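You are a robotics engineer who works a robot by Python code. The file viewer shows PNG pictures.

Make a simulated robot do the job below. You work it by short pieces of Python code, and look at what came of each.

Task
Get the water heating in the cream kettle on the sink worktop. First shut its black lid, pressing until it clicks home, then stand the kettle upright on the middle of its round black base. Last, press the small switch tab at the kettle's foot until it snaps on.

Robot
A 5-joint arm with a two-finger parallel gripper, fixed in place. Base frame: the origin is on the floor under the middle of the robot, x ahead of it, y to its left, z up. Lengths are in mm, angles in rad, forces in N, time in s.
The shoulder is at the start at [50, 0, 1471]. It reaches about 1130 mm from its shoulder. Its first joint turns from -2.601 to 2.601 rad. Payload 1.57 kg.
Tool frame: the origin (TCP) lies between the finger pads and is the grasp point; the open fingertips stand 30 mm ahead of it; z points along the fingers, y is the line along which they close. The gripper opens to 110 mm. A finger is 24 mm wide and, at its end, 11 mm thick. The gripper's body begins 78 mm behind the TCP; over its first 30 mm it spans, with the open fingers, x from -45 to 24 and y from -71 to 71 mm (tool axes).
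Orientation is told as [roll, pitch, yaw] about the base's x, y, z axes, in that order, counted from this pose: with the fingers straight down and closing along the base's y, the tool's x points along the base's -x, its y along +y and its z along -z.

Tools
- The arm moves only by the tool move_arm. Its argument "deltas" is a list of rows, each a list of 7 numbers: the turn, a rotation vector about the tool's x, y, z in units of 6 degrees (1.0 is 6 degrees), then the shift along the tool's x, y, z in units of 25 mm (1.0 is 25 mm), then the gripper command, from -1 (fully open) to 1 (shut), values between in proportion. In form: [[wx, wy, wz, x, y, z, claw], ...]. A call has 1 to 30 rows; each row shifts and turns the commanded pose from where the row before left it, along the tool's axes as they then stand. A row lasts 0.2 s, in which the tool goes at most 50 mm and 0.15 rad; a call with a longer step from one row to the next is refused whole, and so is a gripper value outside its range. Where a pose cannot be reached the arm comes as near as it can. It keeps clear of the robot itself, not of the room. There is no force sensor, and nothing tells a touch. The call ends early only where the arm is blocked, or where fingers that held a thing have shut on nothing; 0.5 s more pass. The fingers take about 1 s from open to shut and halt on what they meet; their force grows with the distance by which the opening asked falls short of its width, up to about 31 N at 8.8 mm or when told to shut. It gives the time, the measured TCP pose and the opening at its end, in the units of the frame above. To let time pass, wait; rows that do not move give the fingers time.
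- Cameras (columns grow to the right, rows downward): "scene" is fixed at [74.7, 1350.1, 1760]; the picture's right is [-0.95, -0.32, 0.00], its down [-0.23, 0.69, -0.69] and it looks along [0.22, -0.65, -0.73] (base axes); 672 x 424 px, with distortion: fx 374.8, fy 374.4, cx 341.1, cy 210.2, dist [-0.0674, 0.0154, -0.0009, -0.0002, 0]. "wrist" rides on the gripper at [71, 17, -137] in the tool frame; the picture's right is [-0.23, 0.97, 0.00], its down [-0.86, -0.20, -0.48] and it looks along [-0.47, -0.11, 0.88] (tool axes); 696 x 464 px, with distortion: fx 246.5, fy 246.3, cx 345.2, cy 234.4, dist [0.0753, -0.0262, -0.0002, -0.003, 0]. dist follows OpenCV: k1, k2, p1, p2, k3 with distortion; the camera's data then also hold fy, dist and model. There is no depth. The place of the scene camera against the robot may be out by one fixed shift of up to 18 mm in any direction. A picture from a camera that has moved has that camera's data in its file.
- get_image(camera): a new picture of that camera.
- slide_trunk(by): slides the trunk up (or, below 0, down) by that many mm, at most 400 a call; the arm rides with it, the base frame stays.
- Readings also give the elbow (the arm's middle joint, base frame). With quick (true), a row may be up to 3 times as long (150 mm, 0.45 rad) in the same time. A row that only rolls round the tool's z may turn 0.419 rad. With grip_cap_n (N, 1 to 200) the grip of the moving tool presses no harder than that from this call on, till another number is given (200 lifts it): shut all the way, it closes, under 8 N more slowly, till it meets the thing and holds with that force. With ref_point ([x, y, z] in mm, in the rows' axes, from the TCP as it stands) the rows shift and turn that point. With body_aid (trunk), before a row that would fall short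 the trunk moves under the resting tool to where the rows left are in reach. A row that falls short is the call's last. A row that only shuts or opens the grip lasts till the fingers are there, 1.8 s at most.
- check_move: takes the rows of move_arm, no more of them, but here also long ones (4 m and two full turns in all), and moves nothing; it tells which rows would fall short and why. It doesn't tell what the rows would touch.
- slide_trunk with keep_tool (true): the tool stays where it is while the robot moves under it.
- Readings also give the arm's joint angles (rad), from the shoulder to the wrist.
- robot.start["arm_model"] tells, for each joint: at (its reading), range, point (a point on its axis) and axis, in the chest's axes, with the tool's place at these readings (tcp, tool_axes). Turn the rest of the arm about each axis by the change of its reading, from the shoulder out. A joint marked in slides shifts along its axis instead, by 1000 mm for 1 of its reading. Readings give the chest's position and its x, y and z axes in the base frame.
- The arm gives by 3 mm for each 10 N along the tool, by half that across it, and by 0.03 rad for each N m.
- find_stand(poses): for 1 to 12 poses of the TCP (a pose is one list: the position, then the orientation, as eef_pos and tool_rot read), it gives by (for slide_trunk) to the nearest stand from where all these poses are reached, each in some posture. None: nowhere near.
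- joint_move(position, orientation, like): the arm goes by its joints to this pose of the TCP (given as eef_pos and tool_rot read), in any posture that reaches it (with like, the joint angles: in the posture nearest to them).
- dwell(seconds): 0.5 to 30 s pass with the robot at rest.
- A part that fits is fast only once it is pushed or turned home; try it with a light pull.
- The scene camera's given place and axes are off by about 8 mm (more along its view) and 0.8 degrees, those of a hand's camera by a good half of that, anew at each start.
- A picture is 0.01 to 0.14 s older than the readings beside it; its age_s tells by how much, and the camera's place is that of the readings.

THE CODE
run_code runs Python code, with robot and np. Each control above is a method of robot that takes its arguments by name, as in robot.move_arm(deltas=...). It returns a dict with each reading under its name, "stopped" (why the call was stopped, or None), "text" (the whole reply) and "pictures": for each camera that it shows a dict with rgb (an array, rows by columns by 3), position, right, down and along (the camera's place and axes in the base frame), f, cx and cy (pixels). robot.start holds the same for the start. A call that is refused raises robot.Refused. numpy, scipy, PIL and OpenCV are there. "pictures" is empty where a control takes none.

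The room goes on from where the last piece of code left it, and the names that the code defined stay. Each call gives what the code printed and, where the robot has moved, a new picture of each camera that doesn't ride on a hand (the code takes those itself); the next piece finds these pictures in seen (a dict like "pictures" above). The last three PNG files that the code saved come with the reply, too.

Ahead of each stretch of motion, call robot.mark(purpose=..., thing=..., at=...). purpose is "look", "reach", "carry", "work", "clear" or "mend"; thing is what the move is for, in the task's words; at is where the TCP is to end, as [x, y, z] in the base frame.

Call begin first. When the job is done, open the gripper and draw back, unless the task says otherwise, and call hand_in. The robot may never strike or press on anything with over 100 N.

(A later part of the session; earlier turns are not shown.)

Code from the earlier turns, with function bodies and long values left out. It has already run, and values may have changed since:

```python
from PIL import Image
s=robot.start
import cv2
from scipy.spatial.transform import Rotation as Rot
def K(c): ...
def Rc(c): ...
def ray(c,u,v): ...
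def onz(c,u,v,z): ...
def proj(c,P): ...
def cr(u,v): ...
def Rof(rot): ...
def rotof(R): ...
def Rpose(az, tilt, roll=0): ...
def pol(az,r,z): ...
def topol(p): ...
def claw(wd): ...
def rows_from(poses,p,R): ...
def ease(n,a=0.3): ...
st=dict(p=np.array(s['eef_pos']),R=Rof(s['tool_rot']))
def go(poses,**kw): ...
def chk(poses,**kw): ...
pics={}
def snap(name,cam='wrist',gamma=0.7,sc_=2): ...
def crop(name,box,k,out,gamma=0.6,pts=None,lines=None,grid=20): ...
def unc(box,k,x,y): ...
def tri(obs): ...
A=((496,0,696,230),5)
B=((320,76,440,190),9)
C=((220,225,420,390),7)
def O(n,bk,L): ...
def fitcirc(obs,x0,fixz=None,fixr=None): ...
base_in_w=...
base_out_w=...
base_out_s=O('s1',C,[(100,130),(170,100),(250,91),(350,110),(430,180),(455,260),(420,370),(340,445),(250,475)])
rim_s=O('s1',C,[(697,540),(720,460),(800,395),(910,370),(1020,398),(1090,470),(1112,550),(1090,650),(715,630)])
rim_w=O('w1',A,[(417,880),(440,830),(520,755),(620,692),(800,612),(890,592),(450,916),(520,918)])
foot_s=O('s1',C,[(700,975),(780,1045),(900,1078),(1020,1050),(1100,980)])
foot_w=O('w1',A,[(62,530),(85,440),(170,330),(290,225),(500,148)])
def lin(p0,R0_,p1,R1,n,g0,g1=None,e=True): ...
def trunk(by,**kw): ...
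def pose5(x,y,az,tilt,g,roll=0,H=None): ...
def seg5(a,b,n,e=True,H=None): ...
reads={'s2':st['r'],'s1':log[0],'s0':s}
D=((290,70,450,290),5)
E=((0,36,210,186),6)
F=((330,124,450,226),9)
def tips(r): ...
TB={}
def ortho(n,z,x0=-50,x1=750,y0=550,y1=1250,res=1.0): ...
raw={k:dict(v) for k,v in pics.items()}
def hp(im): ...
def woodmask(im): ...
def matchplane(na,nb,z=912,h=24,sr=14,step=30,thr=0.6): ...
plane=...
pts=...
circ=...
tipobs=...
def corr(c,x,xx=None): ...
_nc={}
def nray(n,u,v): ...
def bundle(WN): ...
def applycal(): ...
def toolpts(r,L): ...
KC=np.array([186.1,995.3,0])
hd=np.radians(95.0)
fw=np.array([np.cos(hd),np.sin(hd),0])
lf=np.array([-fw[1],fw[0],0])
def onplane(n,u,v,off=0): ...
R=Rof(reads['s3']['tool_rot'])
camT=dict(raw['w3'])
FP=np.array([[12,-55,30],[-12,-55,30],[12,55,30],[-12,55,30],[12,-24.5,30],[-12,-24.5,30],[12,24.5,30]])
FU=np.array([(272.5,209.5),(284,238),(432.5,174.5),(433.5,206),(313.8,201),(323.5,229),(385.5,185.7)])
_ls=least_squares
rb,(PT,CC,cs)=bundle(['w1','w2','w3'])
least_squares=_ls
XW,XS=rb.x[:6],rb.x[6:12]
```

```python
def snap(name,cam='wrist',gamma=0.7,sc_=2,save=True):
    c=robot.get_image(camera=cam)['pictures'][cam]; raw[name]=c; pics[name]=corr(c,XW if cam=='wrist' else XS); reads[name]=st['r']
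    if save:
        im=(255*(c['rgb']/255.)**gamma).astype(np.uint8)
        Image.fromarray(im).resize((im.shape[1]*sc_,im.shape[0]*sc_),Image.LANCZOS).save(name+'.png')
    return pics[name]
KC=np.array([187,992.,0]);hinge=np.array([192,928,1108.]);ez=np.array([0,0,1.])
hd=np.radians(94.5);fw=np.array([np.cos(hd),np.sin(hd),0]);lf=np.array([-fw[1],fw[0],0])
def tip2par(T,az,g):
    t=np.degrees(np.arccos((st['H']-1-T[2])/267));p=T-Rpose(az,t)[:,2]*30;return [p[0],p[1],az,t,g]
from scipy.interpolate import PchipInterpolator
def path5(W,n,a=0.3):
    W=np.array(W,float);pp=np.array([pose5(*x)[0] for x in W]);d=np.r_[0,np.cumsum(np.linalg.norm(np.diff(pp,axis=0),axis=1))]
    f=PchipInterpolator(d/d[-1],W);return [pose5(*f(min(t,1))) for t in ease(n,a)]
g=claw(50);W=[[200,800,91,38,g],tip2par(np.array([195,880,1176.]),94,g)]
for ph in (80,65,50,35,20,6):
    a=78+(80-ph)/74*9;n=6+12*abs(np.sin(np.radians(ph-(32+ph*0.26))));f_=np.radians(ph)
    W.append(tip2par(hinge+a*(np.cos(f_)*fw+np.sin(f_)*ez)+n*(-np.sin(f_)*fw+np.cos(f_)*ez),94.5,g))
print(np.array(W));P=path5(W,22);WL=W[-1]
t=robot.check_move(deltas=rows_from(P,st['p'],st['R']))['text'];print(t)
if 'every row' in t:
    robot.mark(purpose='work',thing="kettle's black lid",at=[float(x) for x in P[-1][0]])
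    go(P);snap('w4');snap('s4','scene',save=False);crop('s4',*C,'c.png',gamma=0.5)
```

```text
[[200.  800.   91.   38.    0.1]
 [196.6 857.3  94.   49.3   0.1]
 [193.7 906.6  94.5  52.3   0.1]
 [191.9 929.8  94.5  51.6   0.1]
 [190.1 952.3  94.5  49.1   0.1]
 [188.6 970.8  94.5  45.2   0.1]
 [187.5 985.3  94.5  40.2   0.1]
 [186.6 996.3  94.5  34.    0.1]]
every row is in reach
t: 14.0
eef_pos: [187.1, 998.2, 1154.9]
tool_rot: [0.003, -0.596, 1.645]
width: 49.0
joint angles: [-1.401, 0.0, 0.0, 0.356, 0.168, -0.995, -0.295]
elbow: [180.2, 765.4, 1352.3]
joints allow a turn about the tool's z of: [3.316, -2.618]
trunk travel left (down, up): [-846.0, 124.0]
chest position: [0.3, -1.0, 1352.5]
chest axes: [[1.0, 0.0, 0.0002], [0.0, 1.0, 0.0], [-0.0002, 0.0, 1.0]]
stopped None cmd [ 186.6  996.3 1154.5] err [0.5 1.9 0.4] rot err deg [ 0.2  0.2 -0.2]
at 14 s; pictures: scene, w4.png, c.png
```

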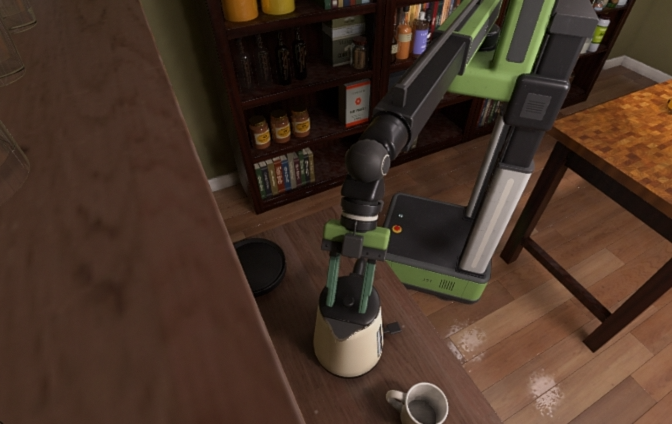

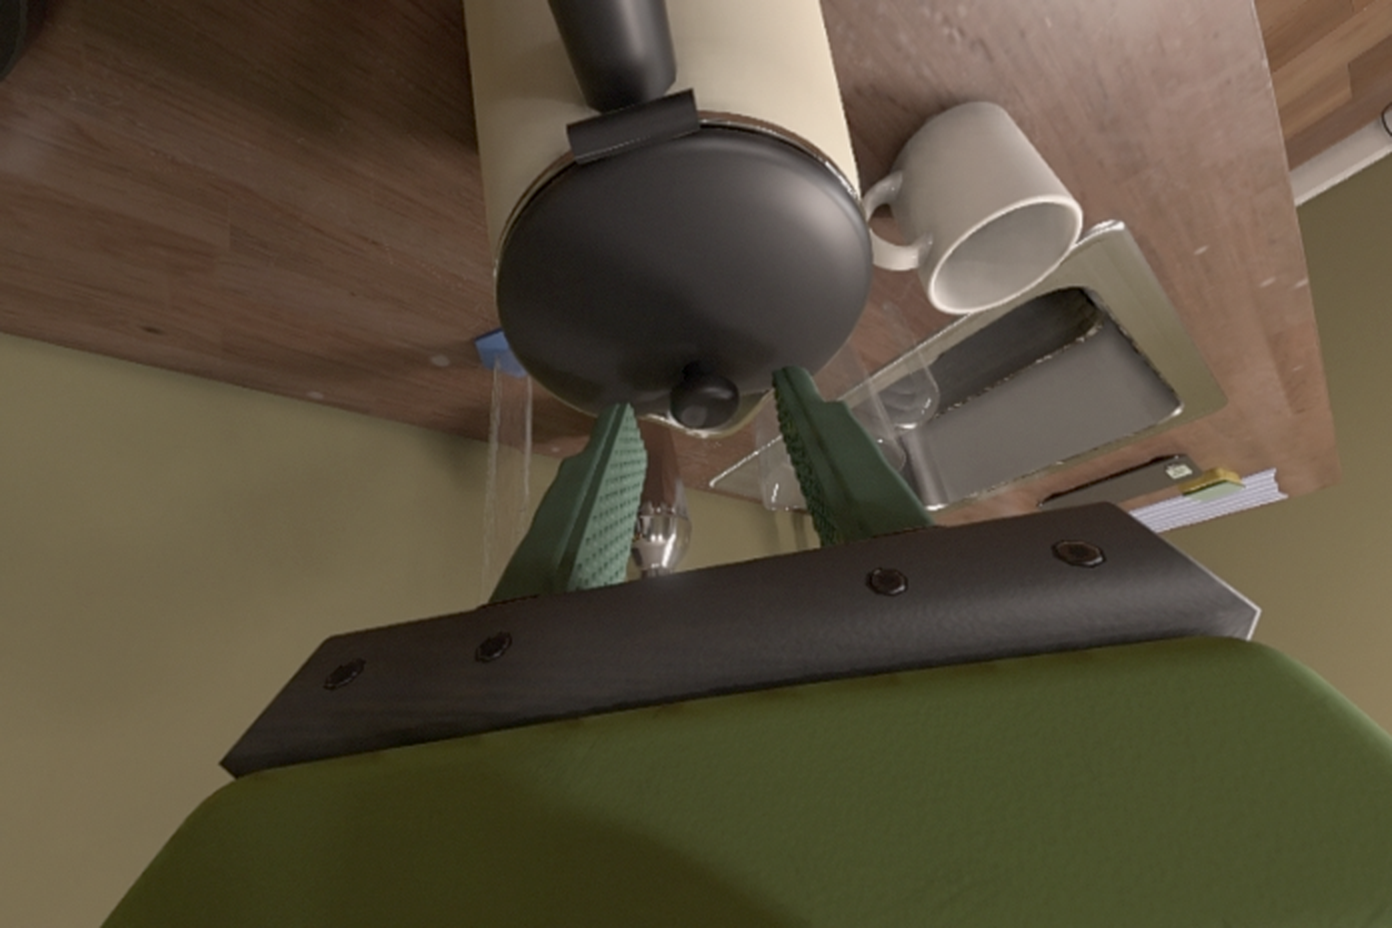

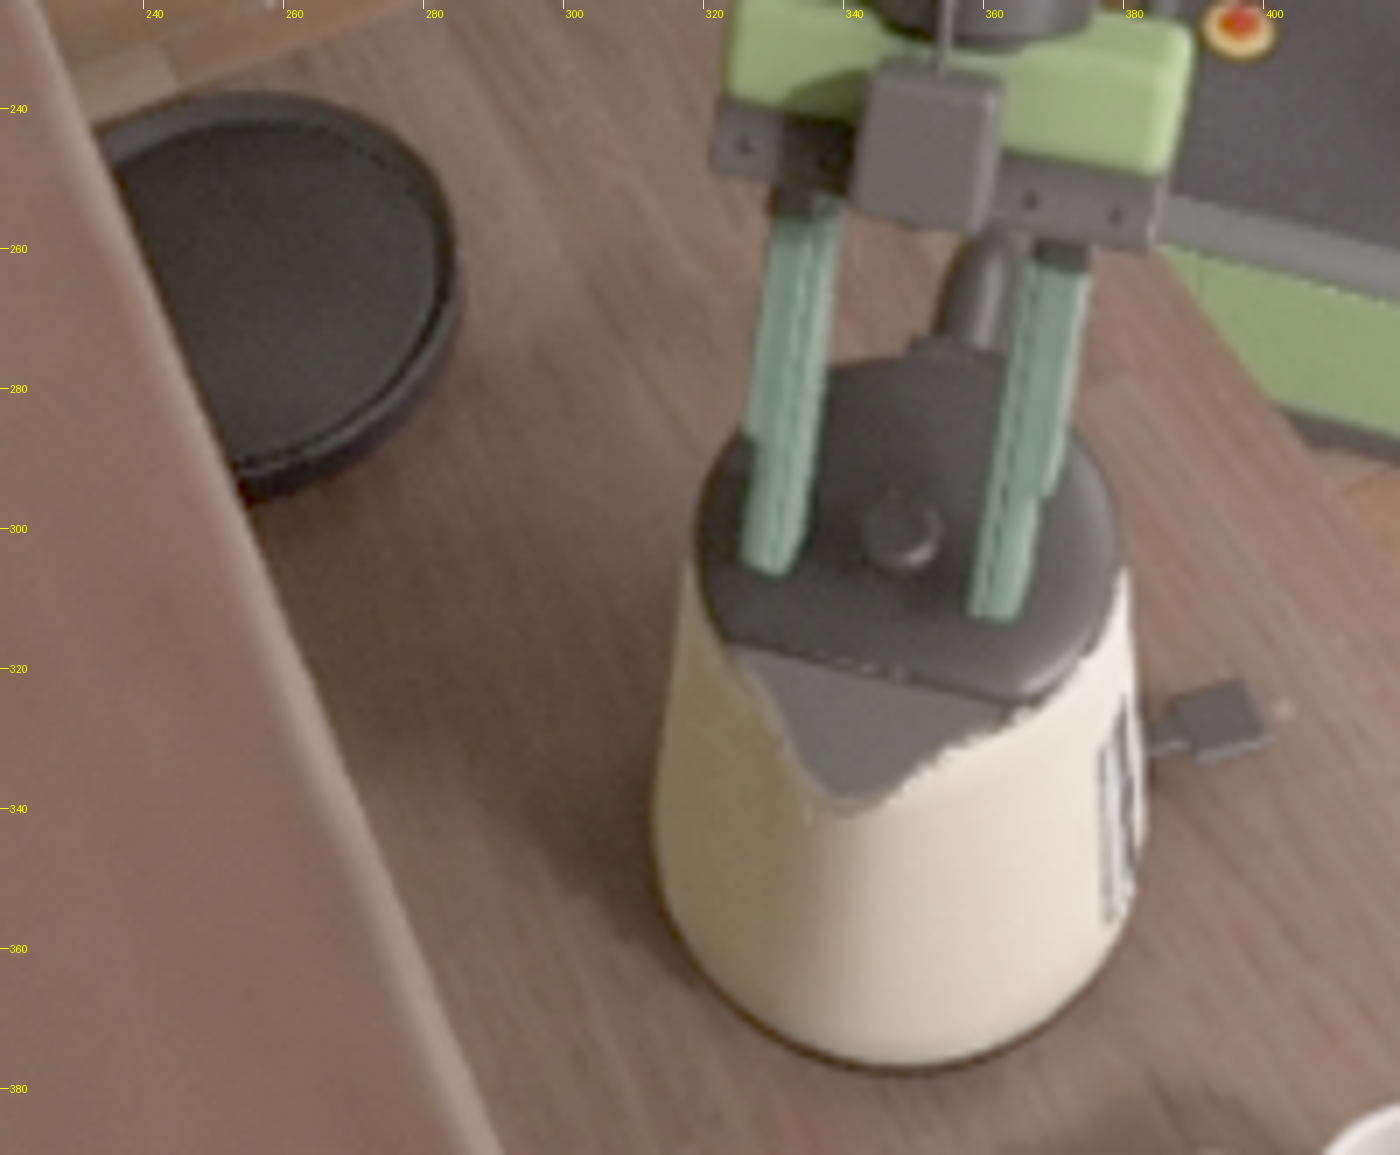

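```python
print('knob',tri(O('s4',C,[(902,532)])+[('w4',705/2-.25,400/2-.25)]))
print('hinge0',tri([pts['hinge0'][0],pts['hinge0'][1],('w4',571/2,143/2)]),'hinge1',tri([pts['hinge1'][0],pts['hinge1'][1],('w4',696/2,110/2)]))
for z in(1105,1110,1115,1120): print(z,[onz(pics['s4'],*unc(*C,*p),z) for p in((730,645),(1020,703))])
print(toolpts(st['r'],[[12,-26,30],[12,26,30]]))
th=np.linspace(0,2*np.pi,60)
def circ3(c,r): return np.c_[c[0]+r*np.cos(th),c[1]+r*np.sin(th),np.full(60,c[2])]
G=((230,20,460,240),5)
crop('w4',*G,'a.png',pts=circ3([187,992,1103],57.6))
```

```text
knob (array([ 185.3, 1002. , 1128. ]), [0.3, 0.3])
hinge0 (array([ 205.3,  928.1, 1107.8]), [0.4, 0.6, 0.9]) hinge1 (array([ 177.1,  925.5, 1108.5]), [1.1, 1.6, 0.7])
1105 [array([ 222.8, 1035.9, 1105. ]), array([ 144.8, 1028.4, 1105. ])]
1110 [array([ 221.8, 1038.3, 1110. ]), array([ 144.3, 1030.9, 1110. ])]
1115 [array([ 220.7, 1040.7, 1115. ]), array([ 143.9, 1033.4, 1115. ])]
1120 [array([ 219.7, 1043.2, 1120. ]), array([ 143.5, 1035.9, 1120. ])]
[[ 212.4 1007.1 1123.3]
 [ 160.6 1003.1 1123.4]]
at 14 s; pictures: a.png
```

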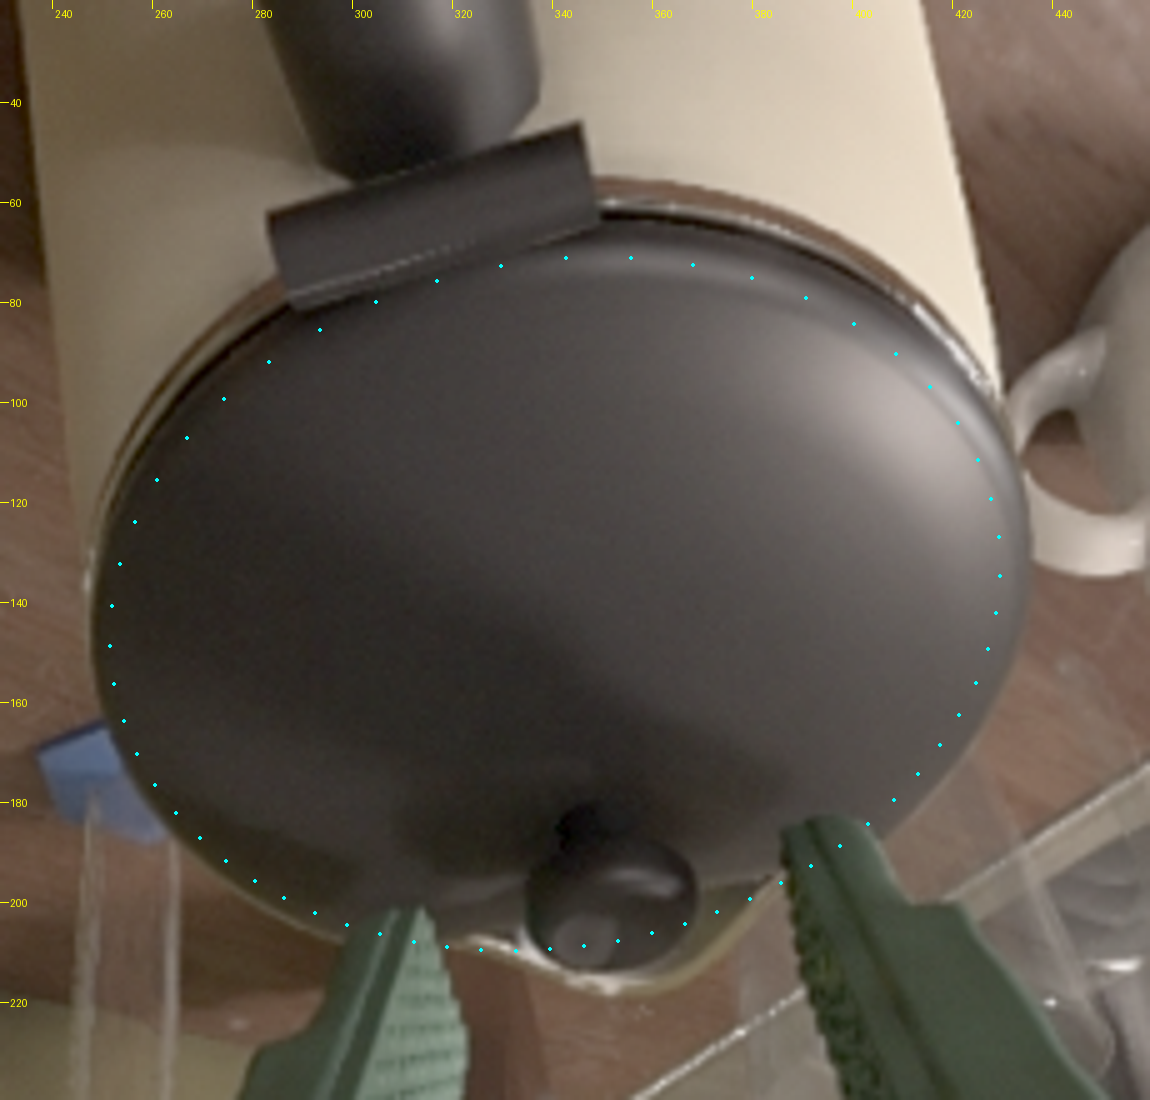

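```python
robot.mark(purpose='work',thing="kettle's black lid",at=[187,997,1132])
trunk(-17);snap('w5',save=False);snap('s5','scene',save=False)
crop('w5',*G,'a.png',pts=np.vstack([circ3([187,992,1103],57.6),[[185.3,1002,1128]]]));crop('s5',*C,'c.png',gamma=0.5,pts=[[185.3,1002,1128]])
print(raw['w5']['position']-raw['w4']['position'])
```

```text
t: 14.9
eef_pos: [186.4, 996.3, 1145.3]
tool_rot: [-0.006, -0.631, 1.65]
width: 48.6
joint angles: [-1.401, 0.0, 0.0, 0.353, 0.169, -0.963, -0.298]
elbow: [181.8, 759.3, 1335.9]
trunk travel left (down, up): [-829.0, 141.0]
chest position: [-2.0, -3.1, 1335.7]
chest axes: [[1.0, 0.0, 0.0008], [0.0, 1.0, 0.003], [-0.0008, -0.003, 1.0]]
stopped None cmd [ 186.6  996.3 1137.5] err [-0.2 -0.   7.8] rot err deg [ 2.2 -0.1 -0.2]
[ -1.4  -2.7 -13.2]
at 15 s; pictures: scene, a.png, c.png
```

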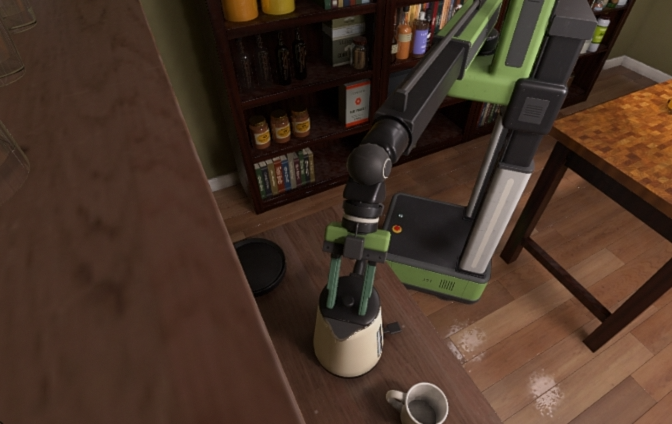

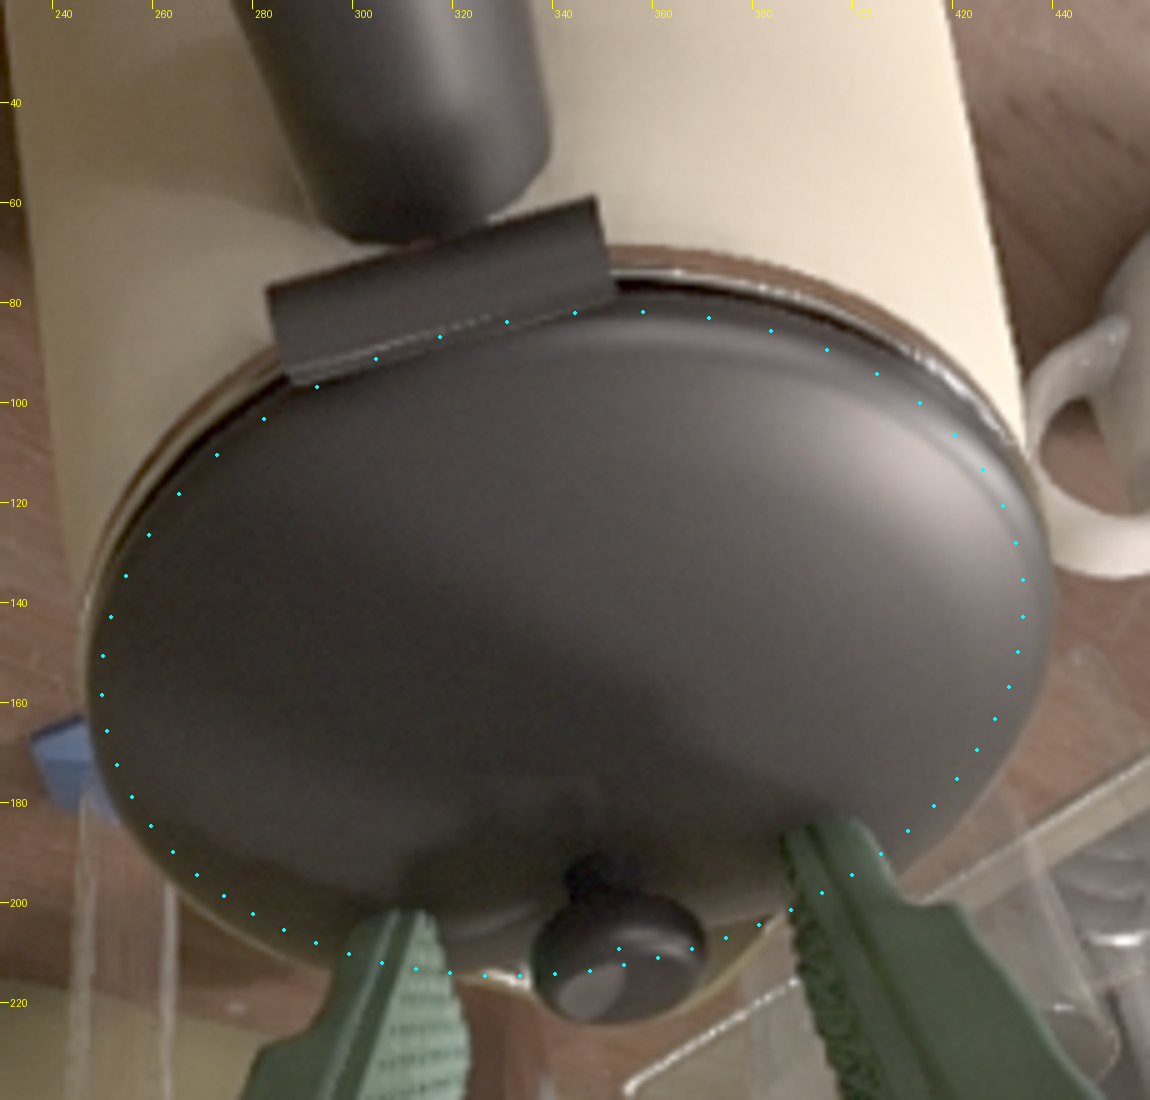

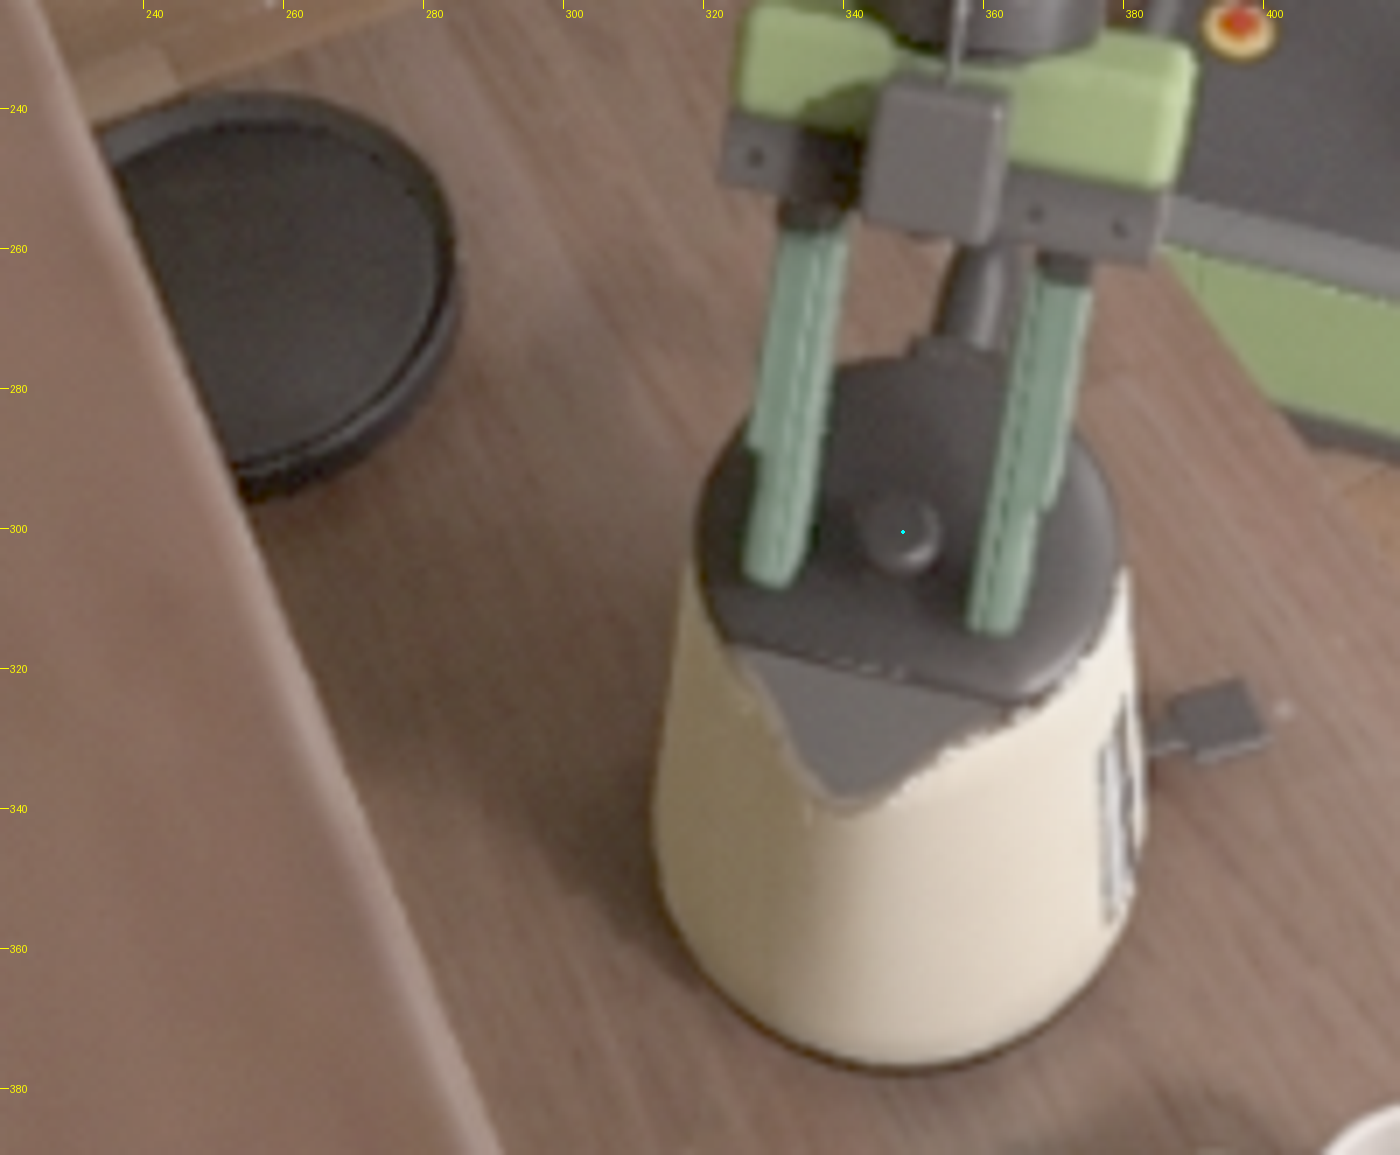

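```python
def fittilt(obs,r=59.):
    def f(x):
        a=np.radians(x[3]);nrm=-np.sin(a)*fw+np.cos(a)*ez;res=[]
        for n,u,v in obs:
            c=pics[n];d=ray(c,u,v);o=c['position'];X=o+d*((x[:3]-o)@nrm)/(d@nrm);res.append(np.linalg.norm(X-x[:3])-r)
        return res
    q=least_squares(f,[187,992,1108,0]);return q.x,q.fun
print(fittilt(O('w5',G,[(650,305),(800,326),(930,392),(250,408),(160,488),(1055,600),(1020,740),(930,850),(88,680),(130,810),(230,910),(340,970)])))
print(fittilt(O('w4',G,[(640,228),(800,262),(920,340),(250,335),(160,430),(1030,550),(1000,690),(920,800),(92,650),(130,785),(230,888),(340,942)])))
crop('w5',(235,60,335,190),9,'a.png',gamma=0.45);crop('w5',(350,60,450,190),9,'b.png',gamma=0.45)
Image.fromarray(np.hstack([np.array(Image.open('a.png')),np.array(Image.open('b.png'))])).save('ab.png')
import os;os.remove('a.png');os.remove('b.png')
ims=[]
for n in('s3','s4','s5'):
    crop(n,(312,285,387,347),8,'t.png',gamma=0.5);ims.append(np.array(Image.open('t.png')))
Image.fromarray(np.hstack(ims)).save('t.png')
```

```text
(array([ 185.8,  991.3, 1105.8,    1.3]), array([-0.8, -0.6, -0.8,  0.7,  1. ,  0.1,  0.5,  0.5,  0.7, -0.3, -1.3,  0. ]))
(array([ 186.8,  989.2, 1106.8,    0.9]), array([-0. ,  0. , -0.4,  0.4, -0.1,  0.4,  0.3, -0.5, -0.6,  0.1,  0.2,  0.2]))
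at 15 s; pictures: ab.png, t.png
```

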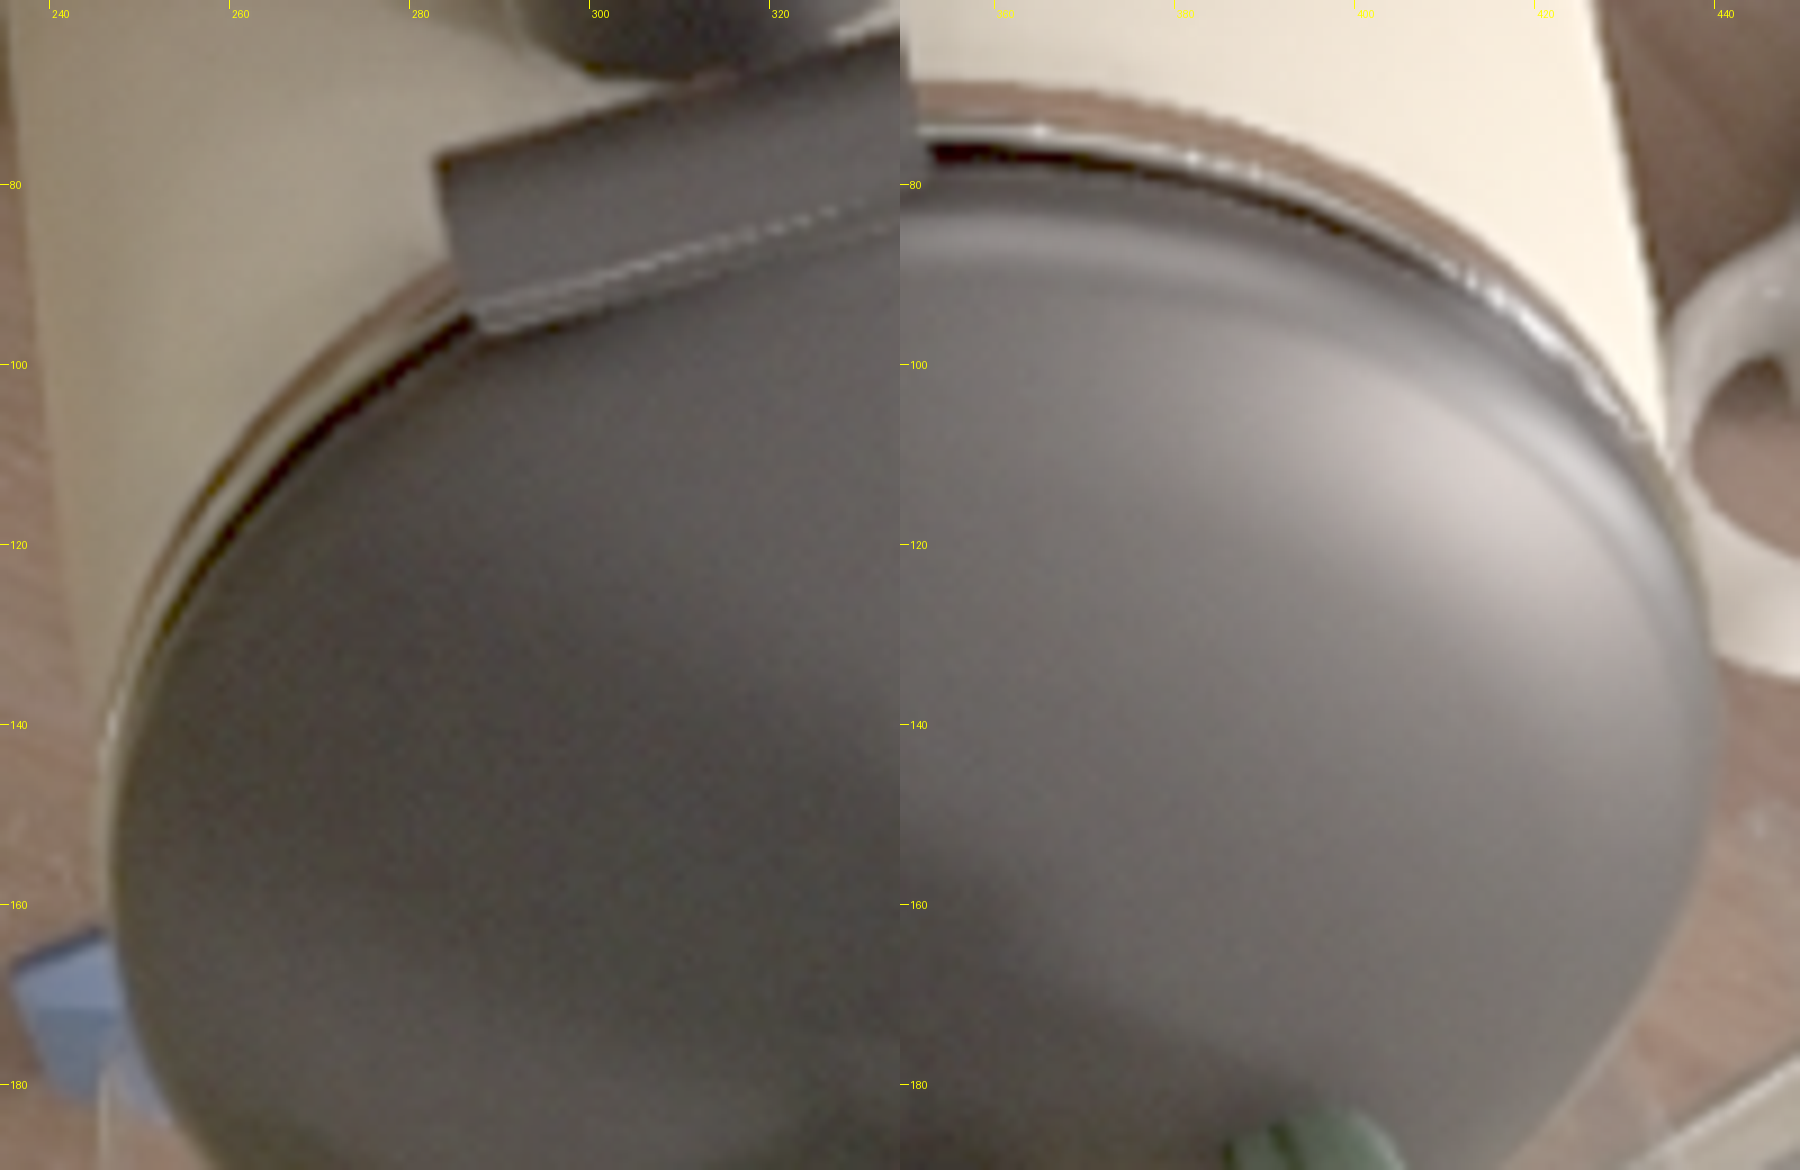

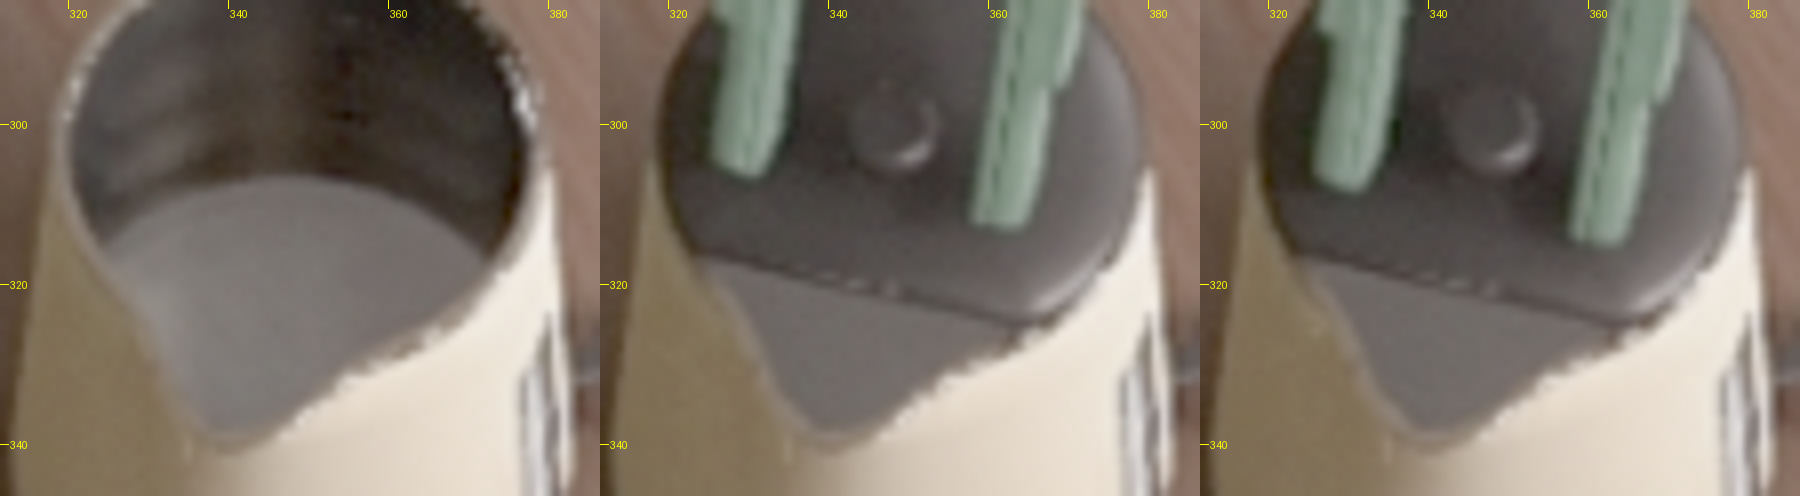

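```python
trunk(-4);snap('w6',save=False);snap('s6','scene',save=False)
crop('w6',*G,'a.png',pts=np.vstack([circ3([187,992,1103],57.6),[[185.3,1002,1128]]]))
for n in('w4','w5','w6'): print(toolpts(reads[n],[[12,0,30]]))
```

```text
t: 15.8
eef_pos: [187.1, 995.8, 1145.8]
tool_rot: [-0.009, -0.65, 1.651]
width: 48.6
joint angles: [-1.4, 0.0, 0.0, 0.347, 0.176, -0.942, -0.305]
elbow: [178.1, 755.6, 1329.9]
trunk travel left (down, up): [-829.0, 141.0]
chest position: [-1.3, -2.2, 1332.3]
chest axes: [[1.0, 0.0, 0.0006], [0.0, 1.0, 0.0023], [-0.0006, -0.0023, 1.0]]
stopped: the arm was blocked; the commanded pose is now the measured one
stopped the arm was blocked; the commanded pose is now the measured one cmd [ 186.6  996.3 1133.5] err [ 0.5 -0.5 12.3] rot err deg [ 3.3 -0.2 -0.2]
[[ 186.5 1005.1 1123.3]]
[[ 185.9 1004.3 1114. ]]
[[ 186.7 1004.4 1114.7]]
at 16 s; pictures: scene, a.png
```

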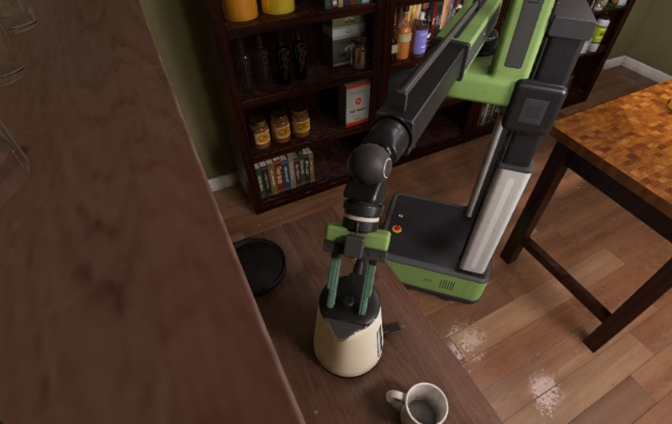

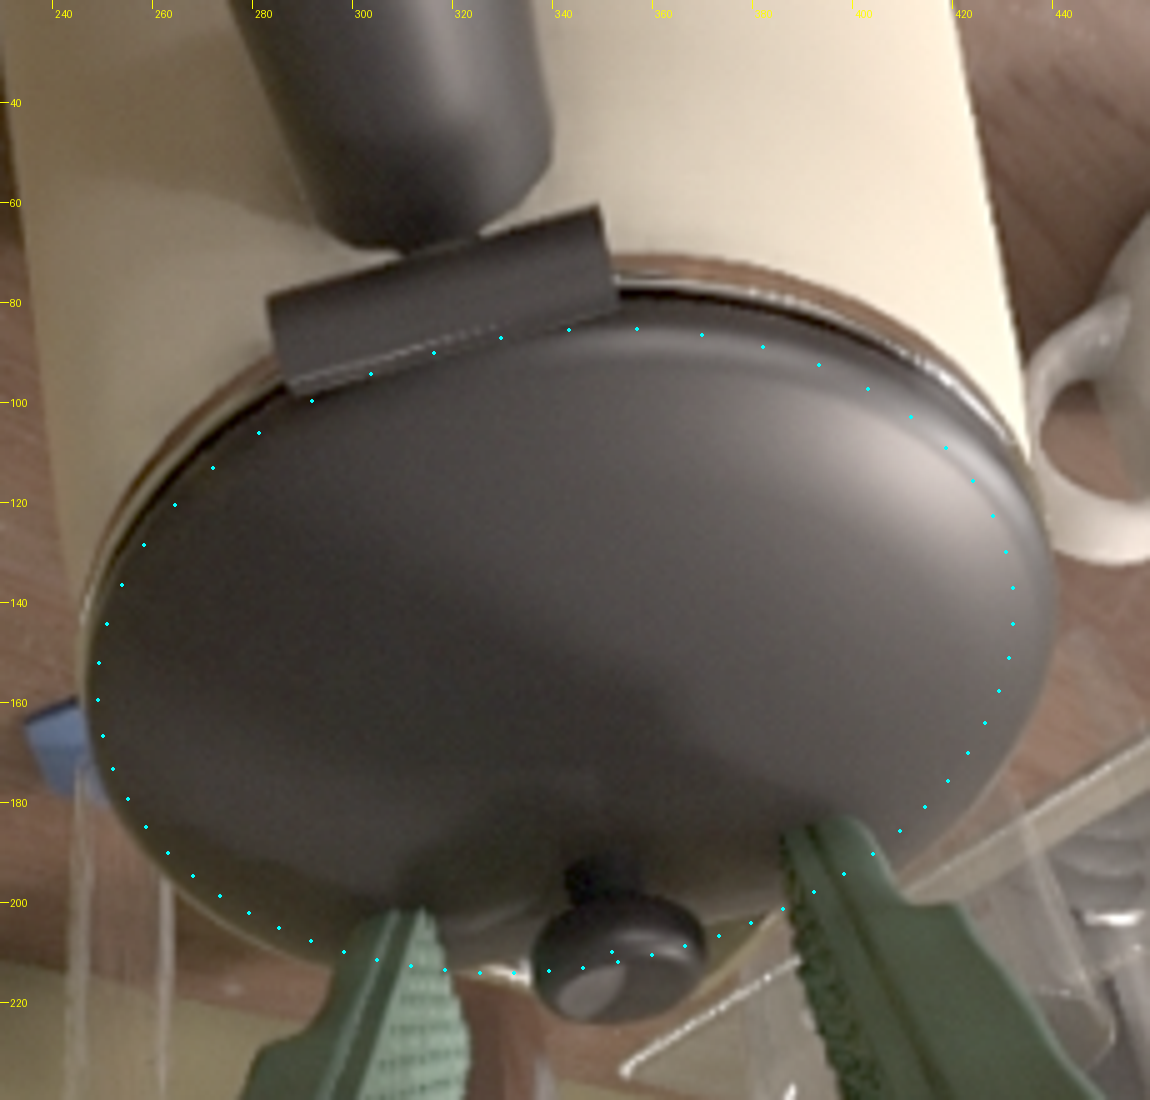

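```python
sil=O('w1',A,[(303,270),(310,215),(350,150),(410,128),(480,160),(580,235),(680,315),(735,390),(750,470),(735,550),(395,265),(470,330),(560,410),(600,480),(605,540),(595,590)])
sil+=O('w3',D,[(210,150),(222,105),(255,88),(295,110),(312,170),(220,260),(240,380),(265,520),(300,650),(335,300),(365,440),(395,570),(425,690)])
sil+=[('w2',x/2-.25,y/2-.25) for x,y in[(1222,180),(1245,152),(1280,142),(1340,178),(1385,216),(1275,202),(1330,250),(1380,296)]]
sil+=O('w5',G,[(232,5),(270,100),(300,180),(532,5),(548,100)])+O('s4',C,[(940,300),(958,255),(1012,290)])
def hline(x):
    rb_,rt,zb,zt,cb,ct,a,off,rad,zb0,zt0=x
    f_=np.array([np.cos(np.radians(a)),np.sin(np.radians(a)),0]);l_=np.array([-f_[1],f_[0],0])
    t=np.linspace(0,1,40)[:,None];q=t*np.pi/2
    L=np.vstack([[65,zb0]+t*(np.array([rb_-cb,zb])-[65,zb0]),np.c_[rb_-cb+cb*np.sin(q),zb+cb-cb*np.cos(q)],[rb_,zb+cb]+t*(np.array([rt,zt-ct])-[rb_,zb+cb]),np.c_[rt-ct+ct*np.cos(q),zt-ct+ct*np.sin(q)],[rt-ct,zt]+t*(np.array([55,zt0])-[rt-ct,zt])])
    return np.array([186.7,991,0])-L[:,:1]*f_+L[:,1:]*ez+off*l_
RY=[(pics[n]['position'],ray(pics[n],u,v)) for n,u,v in sil]
def f(x):
    L=hline(x);return np.r_[[np.linalg.norm(np.cross(L-o,d),axis=1).min()-x[8] for o,d in RY],x[7]/1.0,(x[9]-x[2])/10,(x[10]-x[3])/10]
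q=least_squares(f,[128,128,950,1085,25,30,95,0,11,950,1085]);print(q.x,np.std(q.fun));HX=q.x
crop('w1',*A,'a.png',pts=hline(HX)[::3]);crop('w3',*D,'b.png',pts=hline(HX)[::3])
for z in(940,960,980,1000,1020): X=onz(pics['s1'],*unc(*C,900,573),z);print(z,np.hypot(*(X-KC)[:2]))
```

```text
[ 129.9  126.8  950.1 1090.1   37.6   31.1   94.6    1.    10.9  943.2 1086.4] 1.0370713860509329
940 83.05773531133394
960 71.86231546283445
980 60.66779933812026
1000 49.47480038968465
1020 38.284649337378475
at 16 s; pictures: a.png, b.png
```

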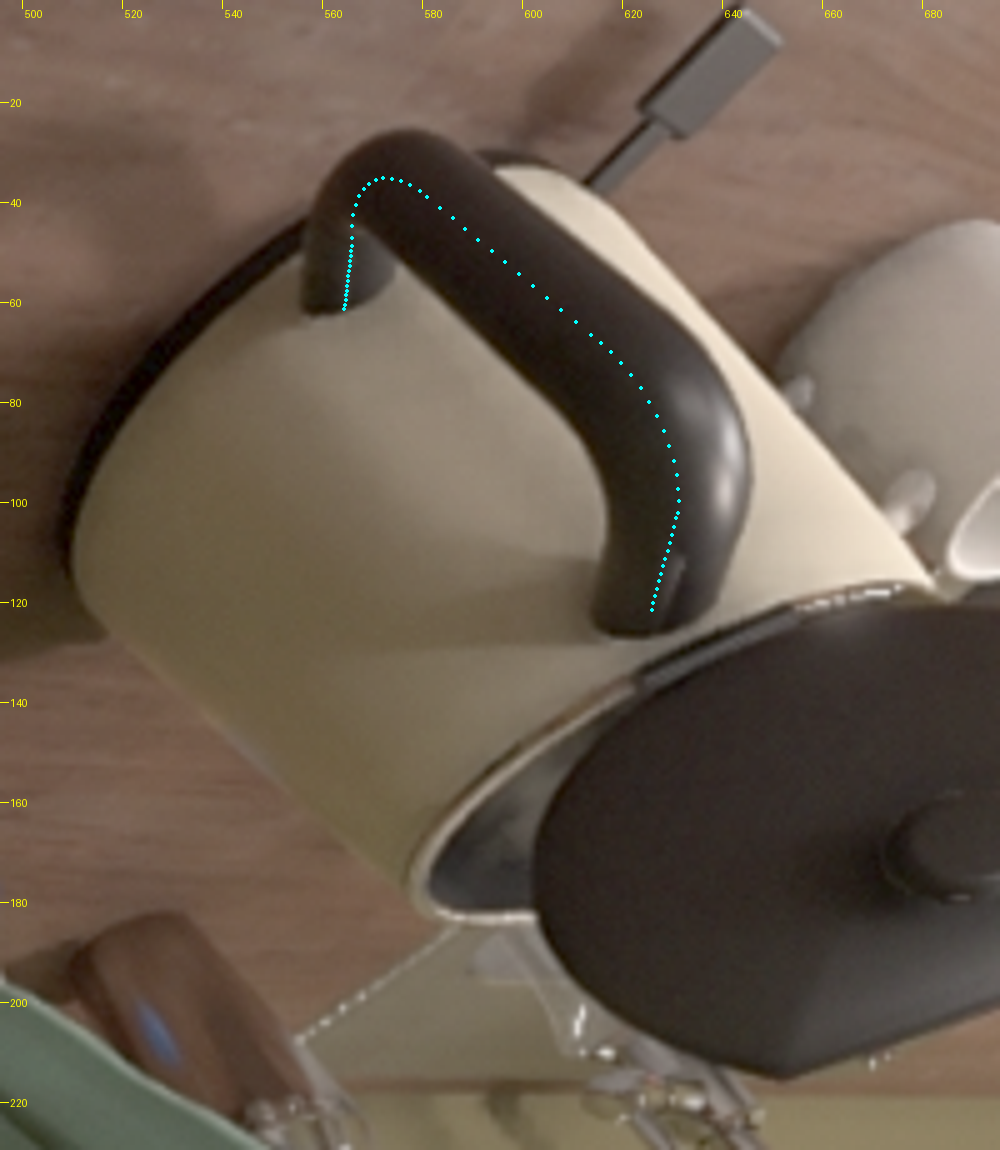

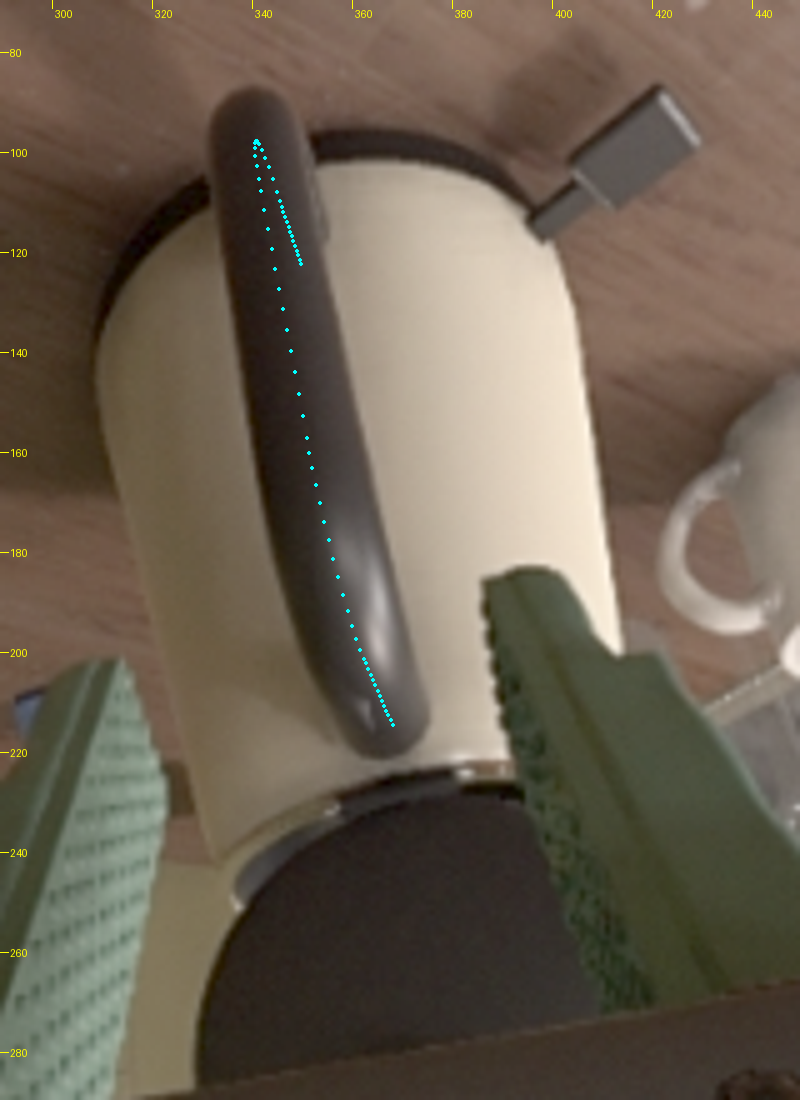

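```python
r=st['r'];st['p']=np.array([186.8,995.8,1145.5]);st['R']=Rof(r['tool_rot']);st['H']=1330.5
W=[[186.8,995.8,94.5,38.5,g],[187,992,94.5,43,g],[190,950,94.5,44,g],[194,895,94.5,40,claw(56)],[195.5,870,94.5,24,claw(56)],[195.7,866.4,94.5,0,claw(56)]]
P=path5(W,20,a=0.2)
rows=np.array(rows_from(P,st['p'],st['R']));print(np.linalg.norm(rows[:,:3],axis=1)*6)
t=robot.check_move(deltas=rows.tolist())['text'];print(t)
print(np.array([p+R@[12,0,30] for p,R,_ in P]).T)
```

```text
[2.4 2.2 1.4 0.4 0.3 0.1 0.  0.2 0.5 0.8 1.  1.2 1.6 2.9 4.1 5.3 7.3 9.  6.8 3.3]
would fall short: row 4, 5, 6, 7, 16, 17, 18, 19, 20 (row 4: the arm can't take that pose from this posture; short by 5.0 mm and 0.017 rad; no clear posture reaches the last pose from here; with body_aid the robot looks for a place from which the rows are in reach)
[[ 186.   186.   186.1  186.6  187.4  188.3  189.1  189.9  190.8  191.6  192.4  193.1  193.6  194.2  194.7  195.2  195.7  196.2  196.5  196.6]
 [1005.2 1005.  1002.7  995.3  984.2  972.   960.9  950.   938.7  927.5  916.8  907.4  898.9  890.1  881.5  873.9  867.1  860.6  856.3  854.4]
 [1117.  1123.2 1127.4 1128.7 1129.5 1130.  1130.1 1129.5 1127.9 1125.6 1122.6 1119.2 1114.7 1107.  1097.  1086.1 1074.3 1065.5 1063.3 1063.5]]
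at 16 s; pictures: scene
```

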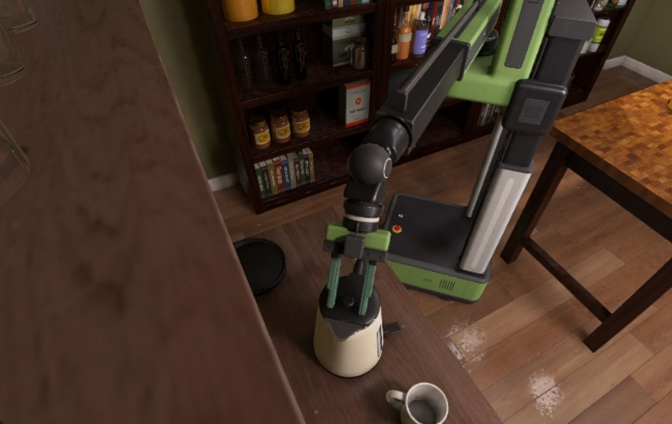

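```python
def path5(W,n,a=0.3,wr=3.0):
    W=np.array(W,float);pp=np.array([np.r_[pose5(*x)[0],wr*x[2],wr*x[3]] for x in W]);d=np.r_[0,np.cumsum(np.linalg.norm(np.diff(pp,axis=0),axis=1))]
    f=PchipInterpolator(d/d[-1],W);return [pose5(*f(min(t,1))) for t in ease(n,a)]
for H in np.arange(1322,1341,1.5):
    st['H']=H;P=path5(W,18,a=0.2)
    print(H,robot.check_move(deltas=rows_from(P,st['p'],st['R']))['text'][:190])
st['H']=1330.5
```

```text
1322.0 would fall short: row 1, 6, 15 (row 1: the arm is stretched; short by 6.0 mm and 0.035 rad; no clear posture reaches the last pose from here; with body_aid the robot looks for a place from w
1323.5 would fall short: row 1, 6, 15 (row 1: the arm is stretched; short by 4.0 mm and 0.035 rad; no clear posture reaches the last pose from here; with body_aid the robot looks for a place from w
1325.0 would fall short: row 1, 6, 15 (row 1: the arm is stretched; short by 3.0 mm and 0.035 rad; no clear posture reaches the last pose from here; with body_aid the robot looks for a place from w
1326.5 would fall short: row 6, 16 (row 6: the arm can't take that pose from this posture; short by 9.0 mm and 0.0 rad; no clear posture reaches the last pose from here; with body_aid the robot loo
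1328.0 would fall short: row 6, 16 (row 6: the arm can't take that pose from this posture; short by 9.0 mm and 0.0 rad; no clear posture reaches the last pose from here; with body_aid the robot loo
1329.5 would fall short: row 7, 17 (row 7: the arm can't take that pose from this posture; short by 19.0 mm and 0.017 rad; no clear posture reaches the last pose from here; with body_aid the robot 
1331.0 would fall short: row 14 (row 14: the arm can't take that pose from this posture; short by 5.0 mm and 0.052 rad; no clear posture reaches the last pose from here; with body_aid the robot loo
1332.5 every row is in reach
1334.0 every row is in reach
1335.5 would fall short: row 8 (row 8: the arm can't take that pose from this posture; short by 8.0 mm and 0.017 rad; another posture of the arm reaches the last pose; with body_aid the robot looks
1337.0 would fall short: row 1, 8 (row 1: the arm is stretched; short by 6.0 mm and 0.017 rad; no clear posture reaches the last pose from here; with body_aid the robot looks for a place from which
1338.5 would fall short: row 1, 7, 16 (row 1: the arm is stretched; short by 8.0 mm and 0.017 rad; no clear posture reaches the last pose from here; with body_aid the robot looks for a place from w
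1340.0 would fall short: row 1, 7, 17 (row 1: the arm is stretched; short by 11.0 mm and 0.035 rad; no clear posture reaches the last pose from here; with body_aid the robot looks for a place from
at 16 s; pictures: scene
```

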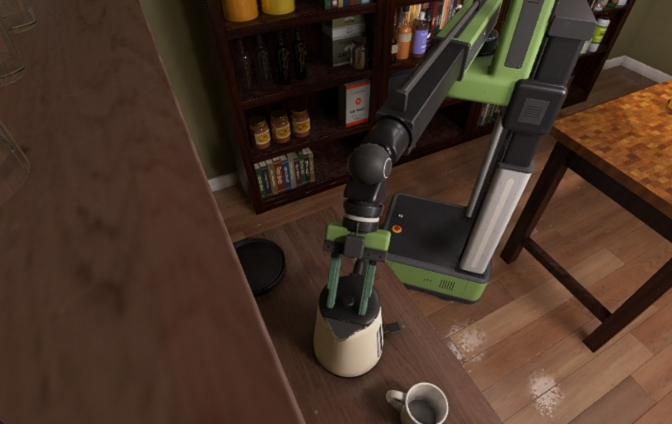

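```python
st['H']=1332.5;P=path5(W,18,a=0.2)
robot.mark(purpose='reach',thing="cream kettle's handle",at=[196,866,1031])
go(P);snap('w7');snap('s7','scene',save=False);crop('s7',*C,'c.png',gamma=0.5,pts=[[185.3,1002,1128]])
```

```text
t: 20.0
eef_pos: [197.2, 870.1, 1095.4]
tool_rot: [0.002, 0.016, 1.647]
width: 55.7
joint angles: [-1.403, 0.0, 0.0, 0.367, 0.0, -1.588, -0.244]
elbow: [183.5, 773.3, 1332.8]
joints allow a turn about the tool's z of: [0.0, 0.0]
trunk travel left (down, up): [-829.0, 141.0]
chest position: [-0.6, 0.1, 1333.9]
chest axes: [[1.0, 0.0, 0.0002], [0.0, 1.0, -0.0001], [-0.0002, 0.0001, 1.0]]
stopped None cmd [ 195.7  866.4 1095.5] err [ 1.5  3.7 -0.1] rot err deg [-0.9  0.  -0.1]
at 20 s; pictures: scene, w7.png, c.png
```

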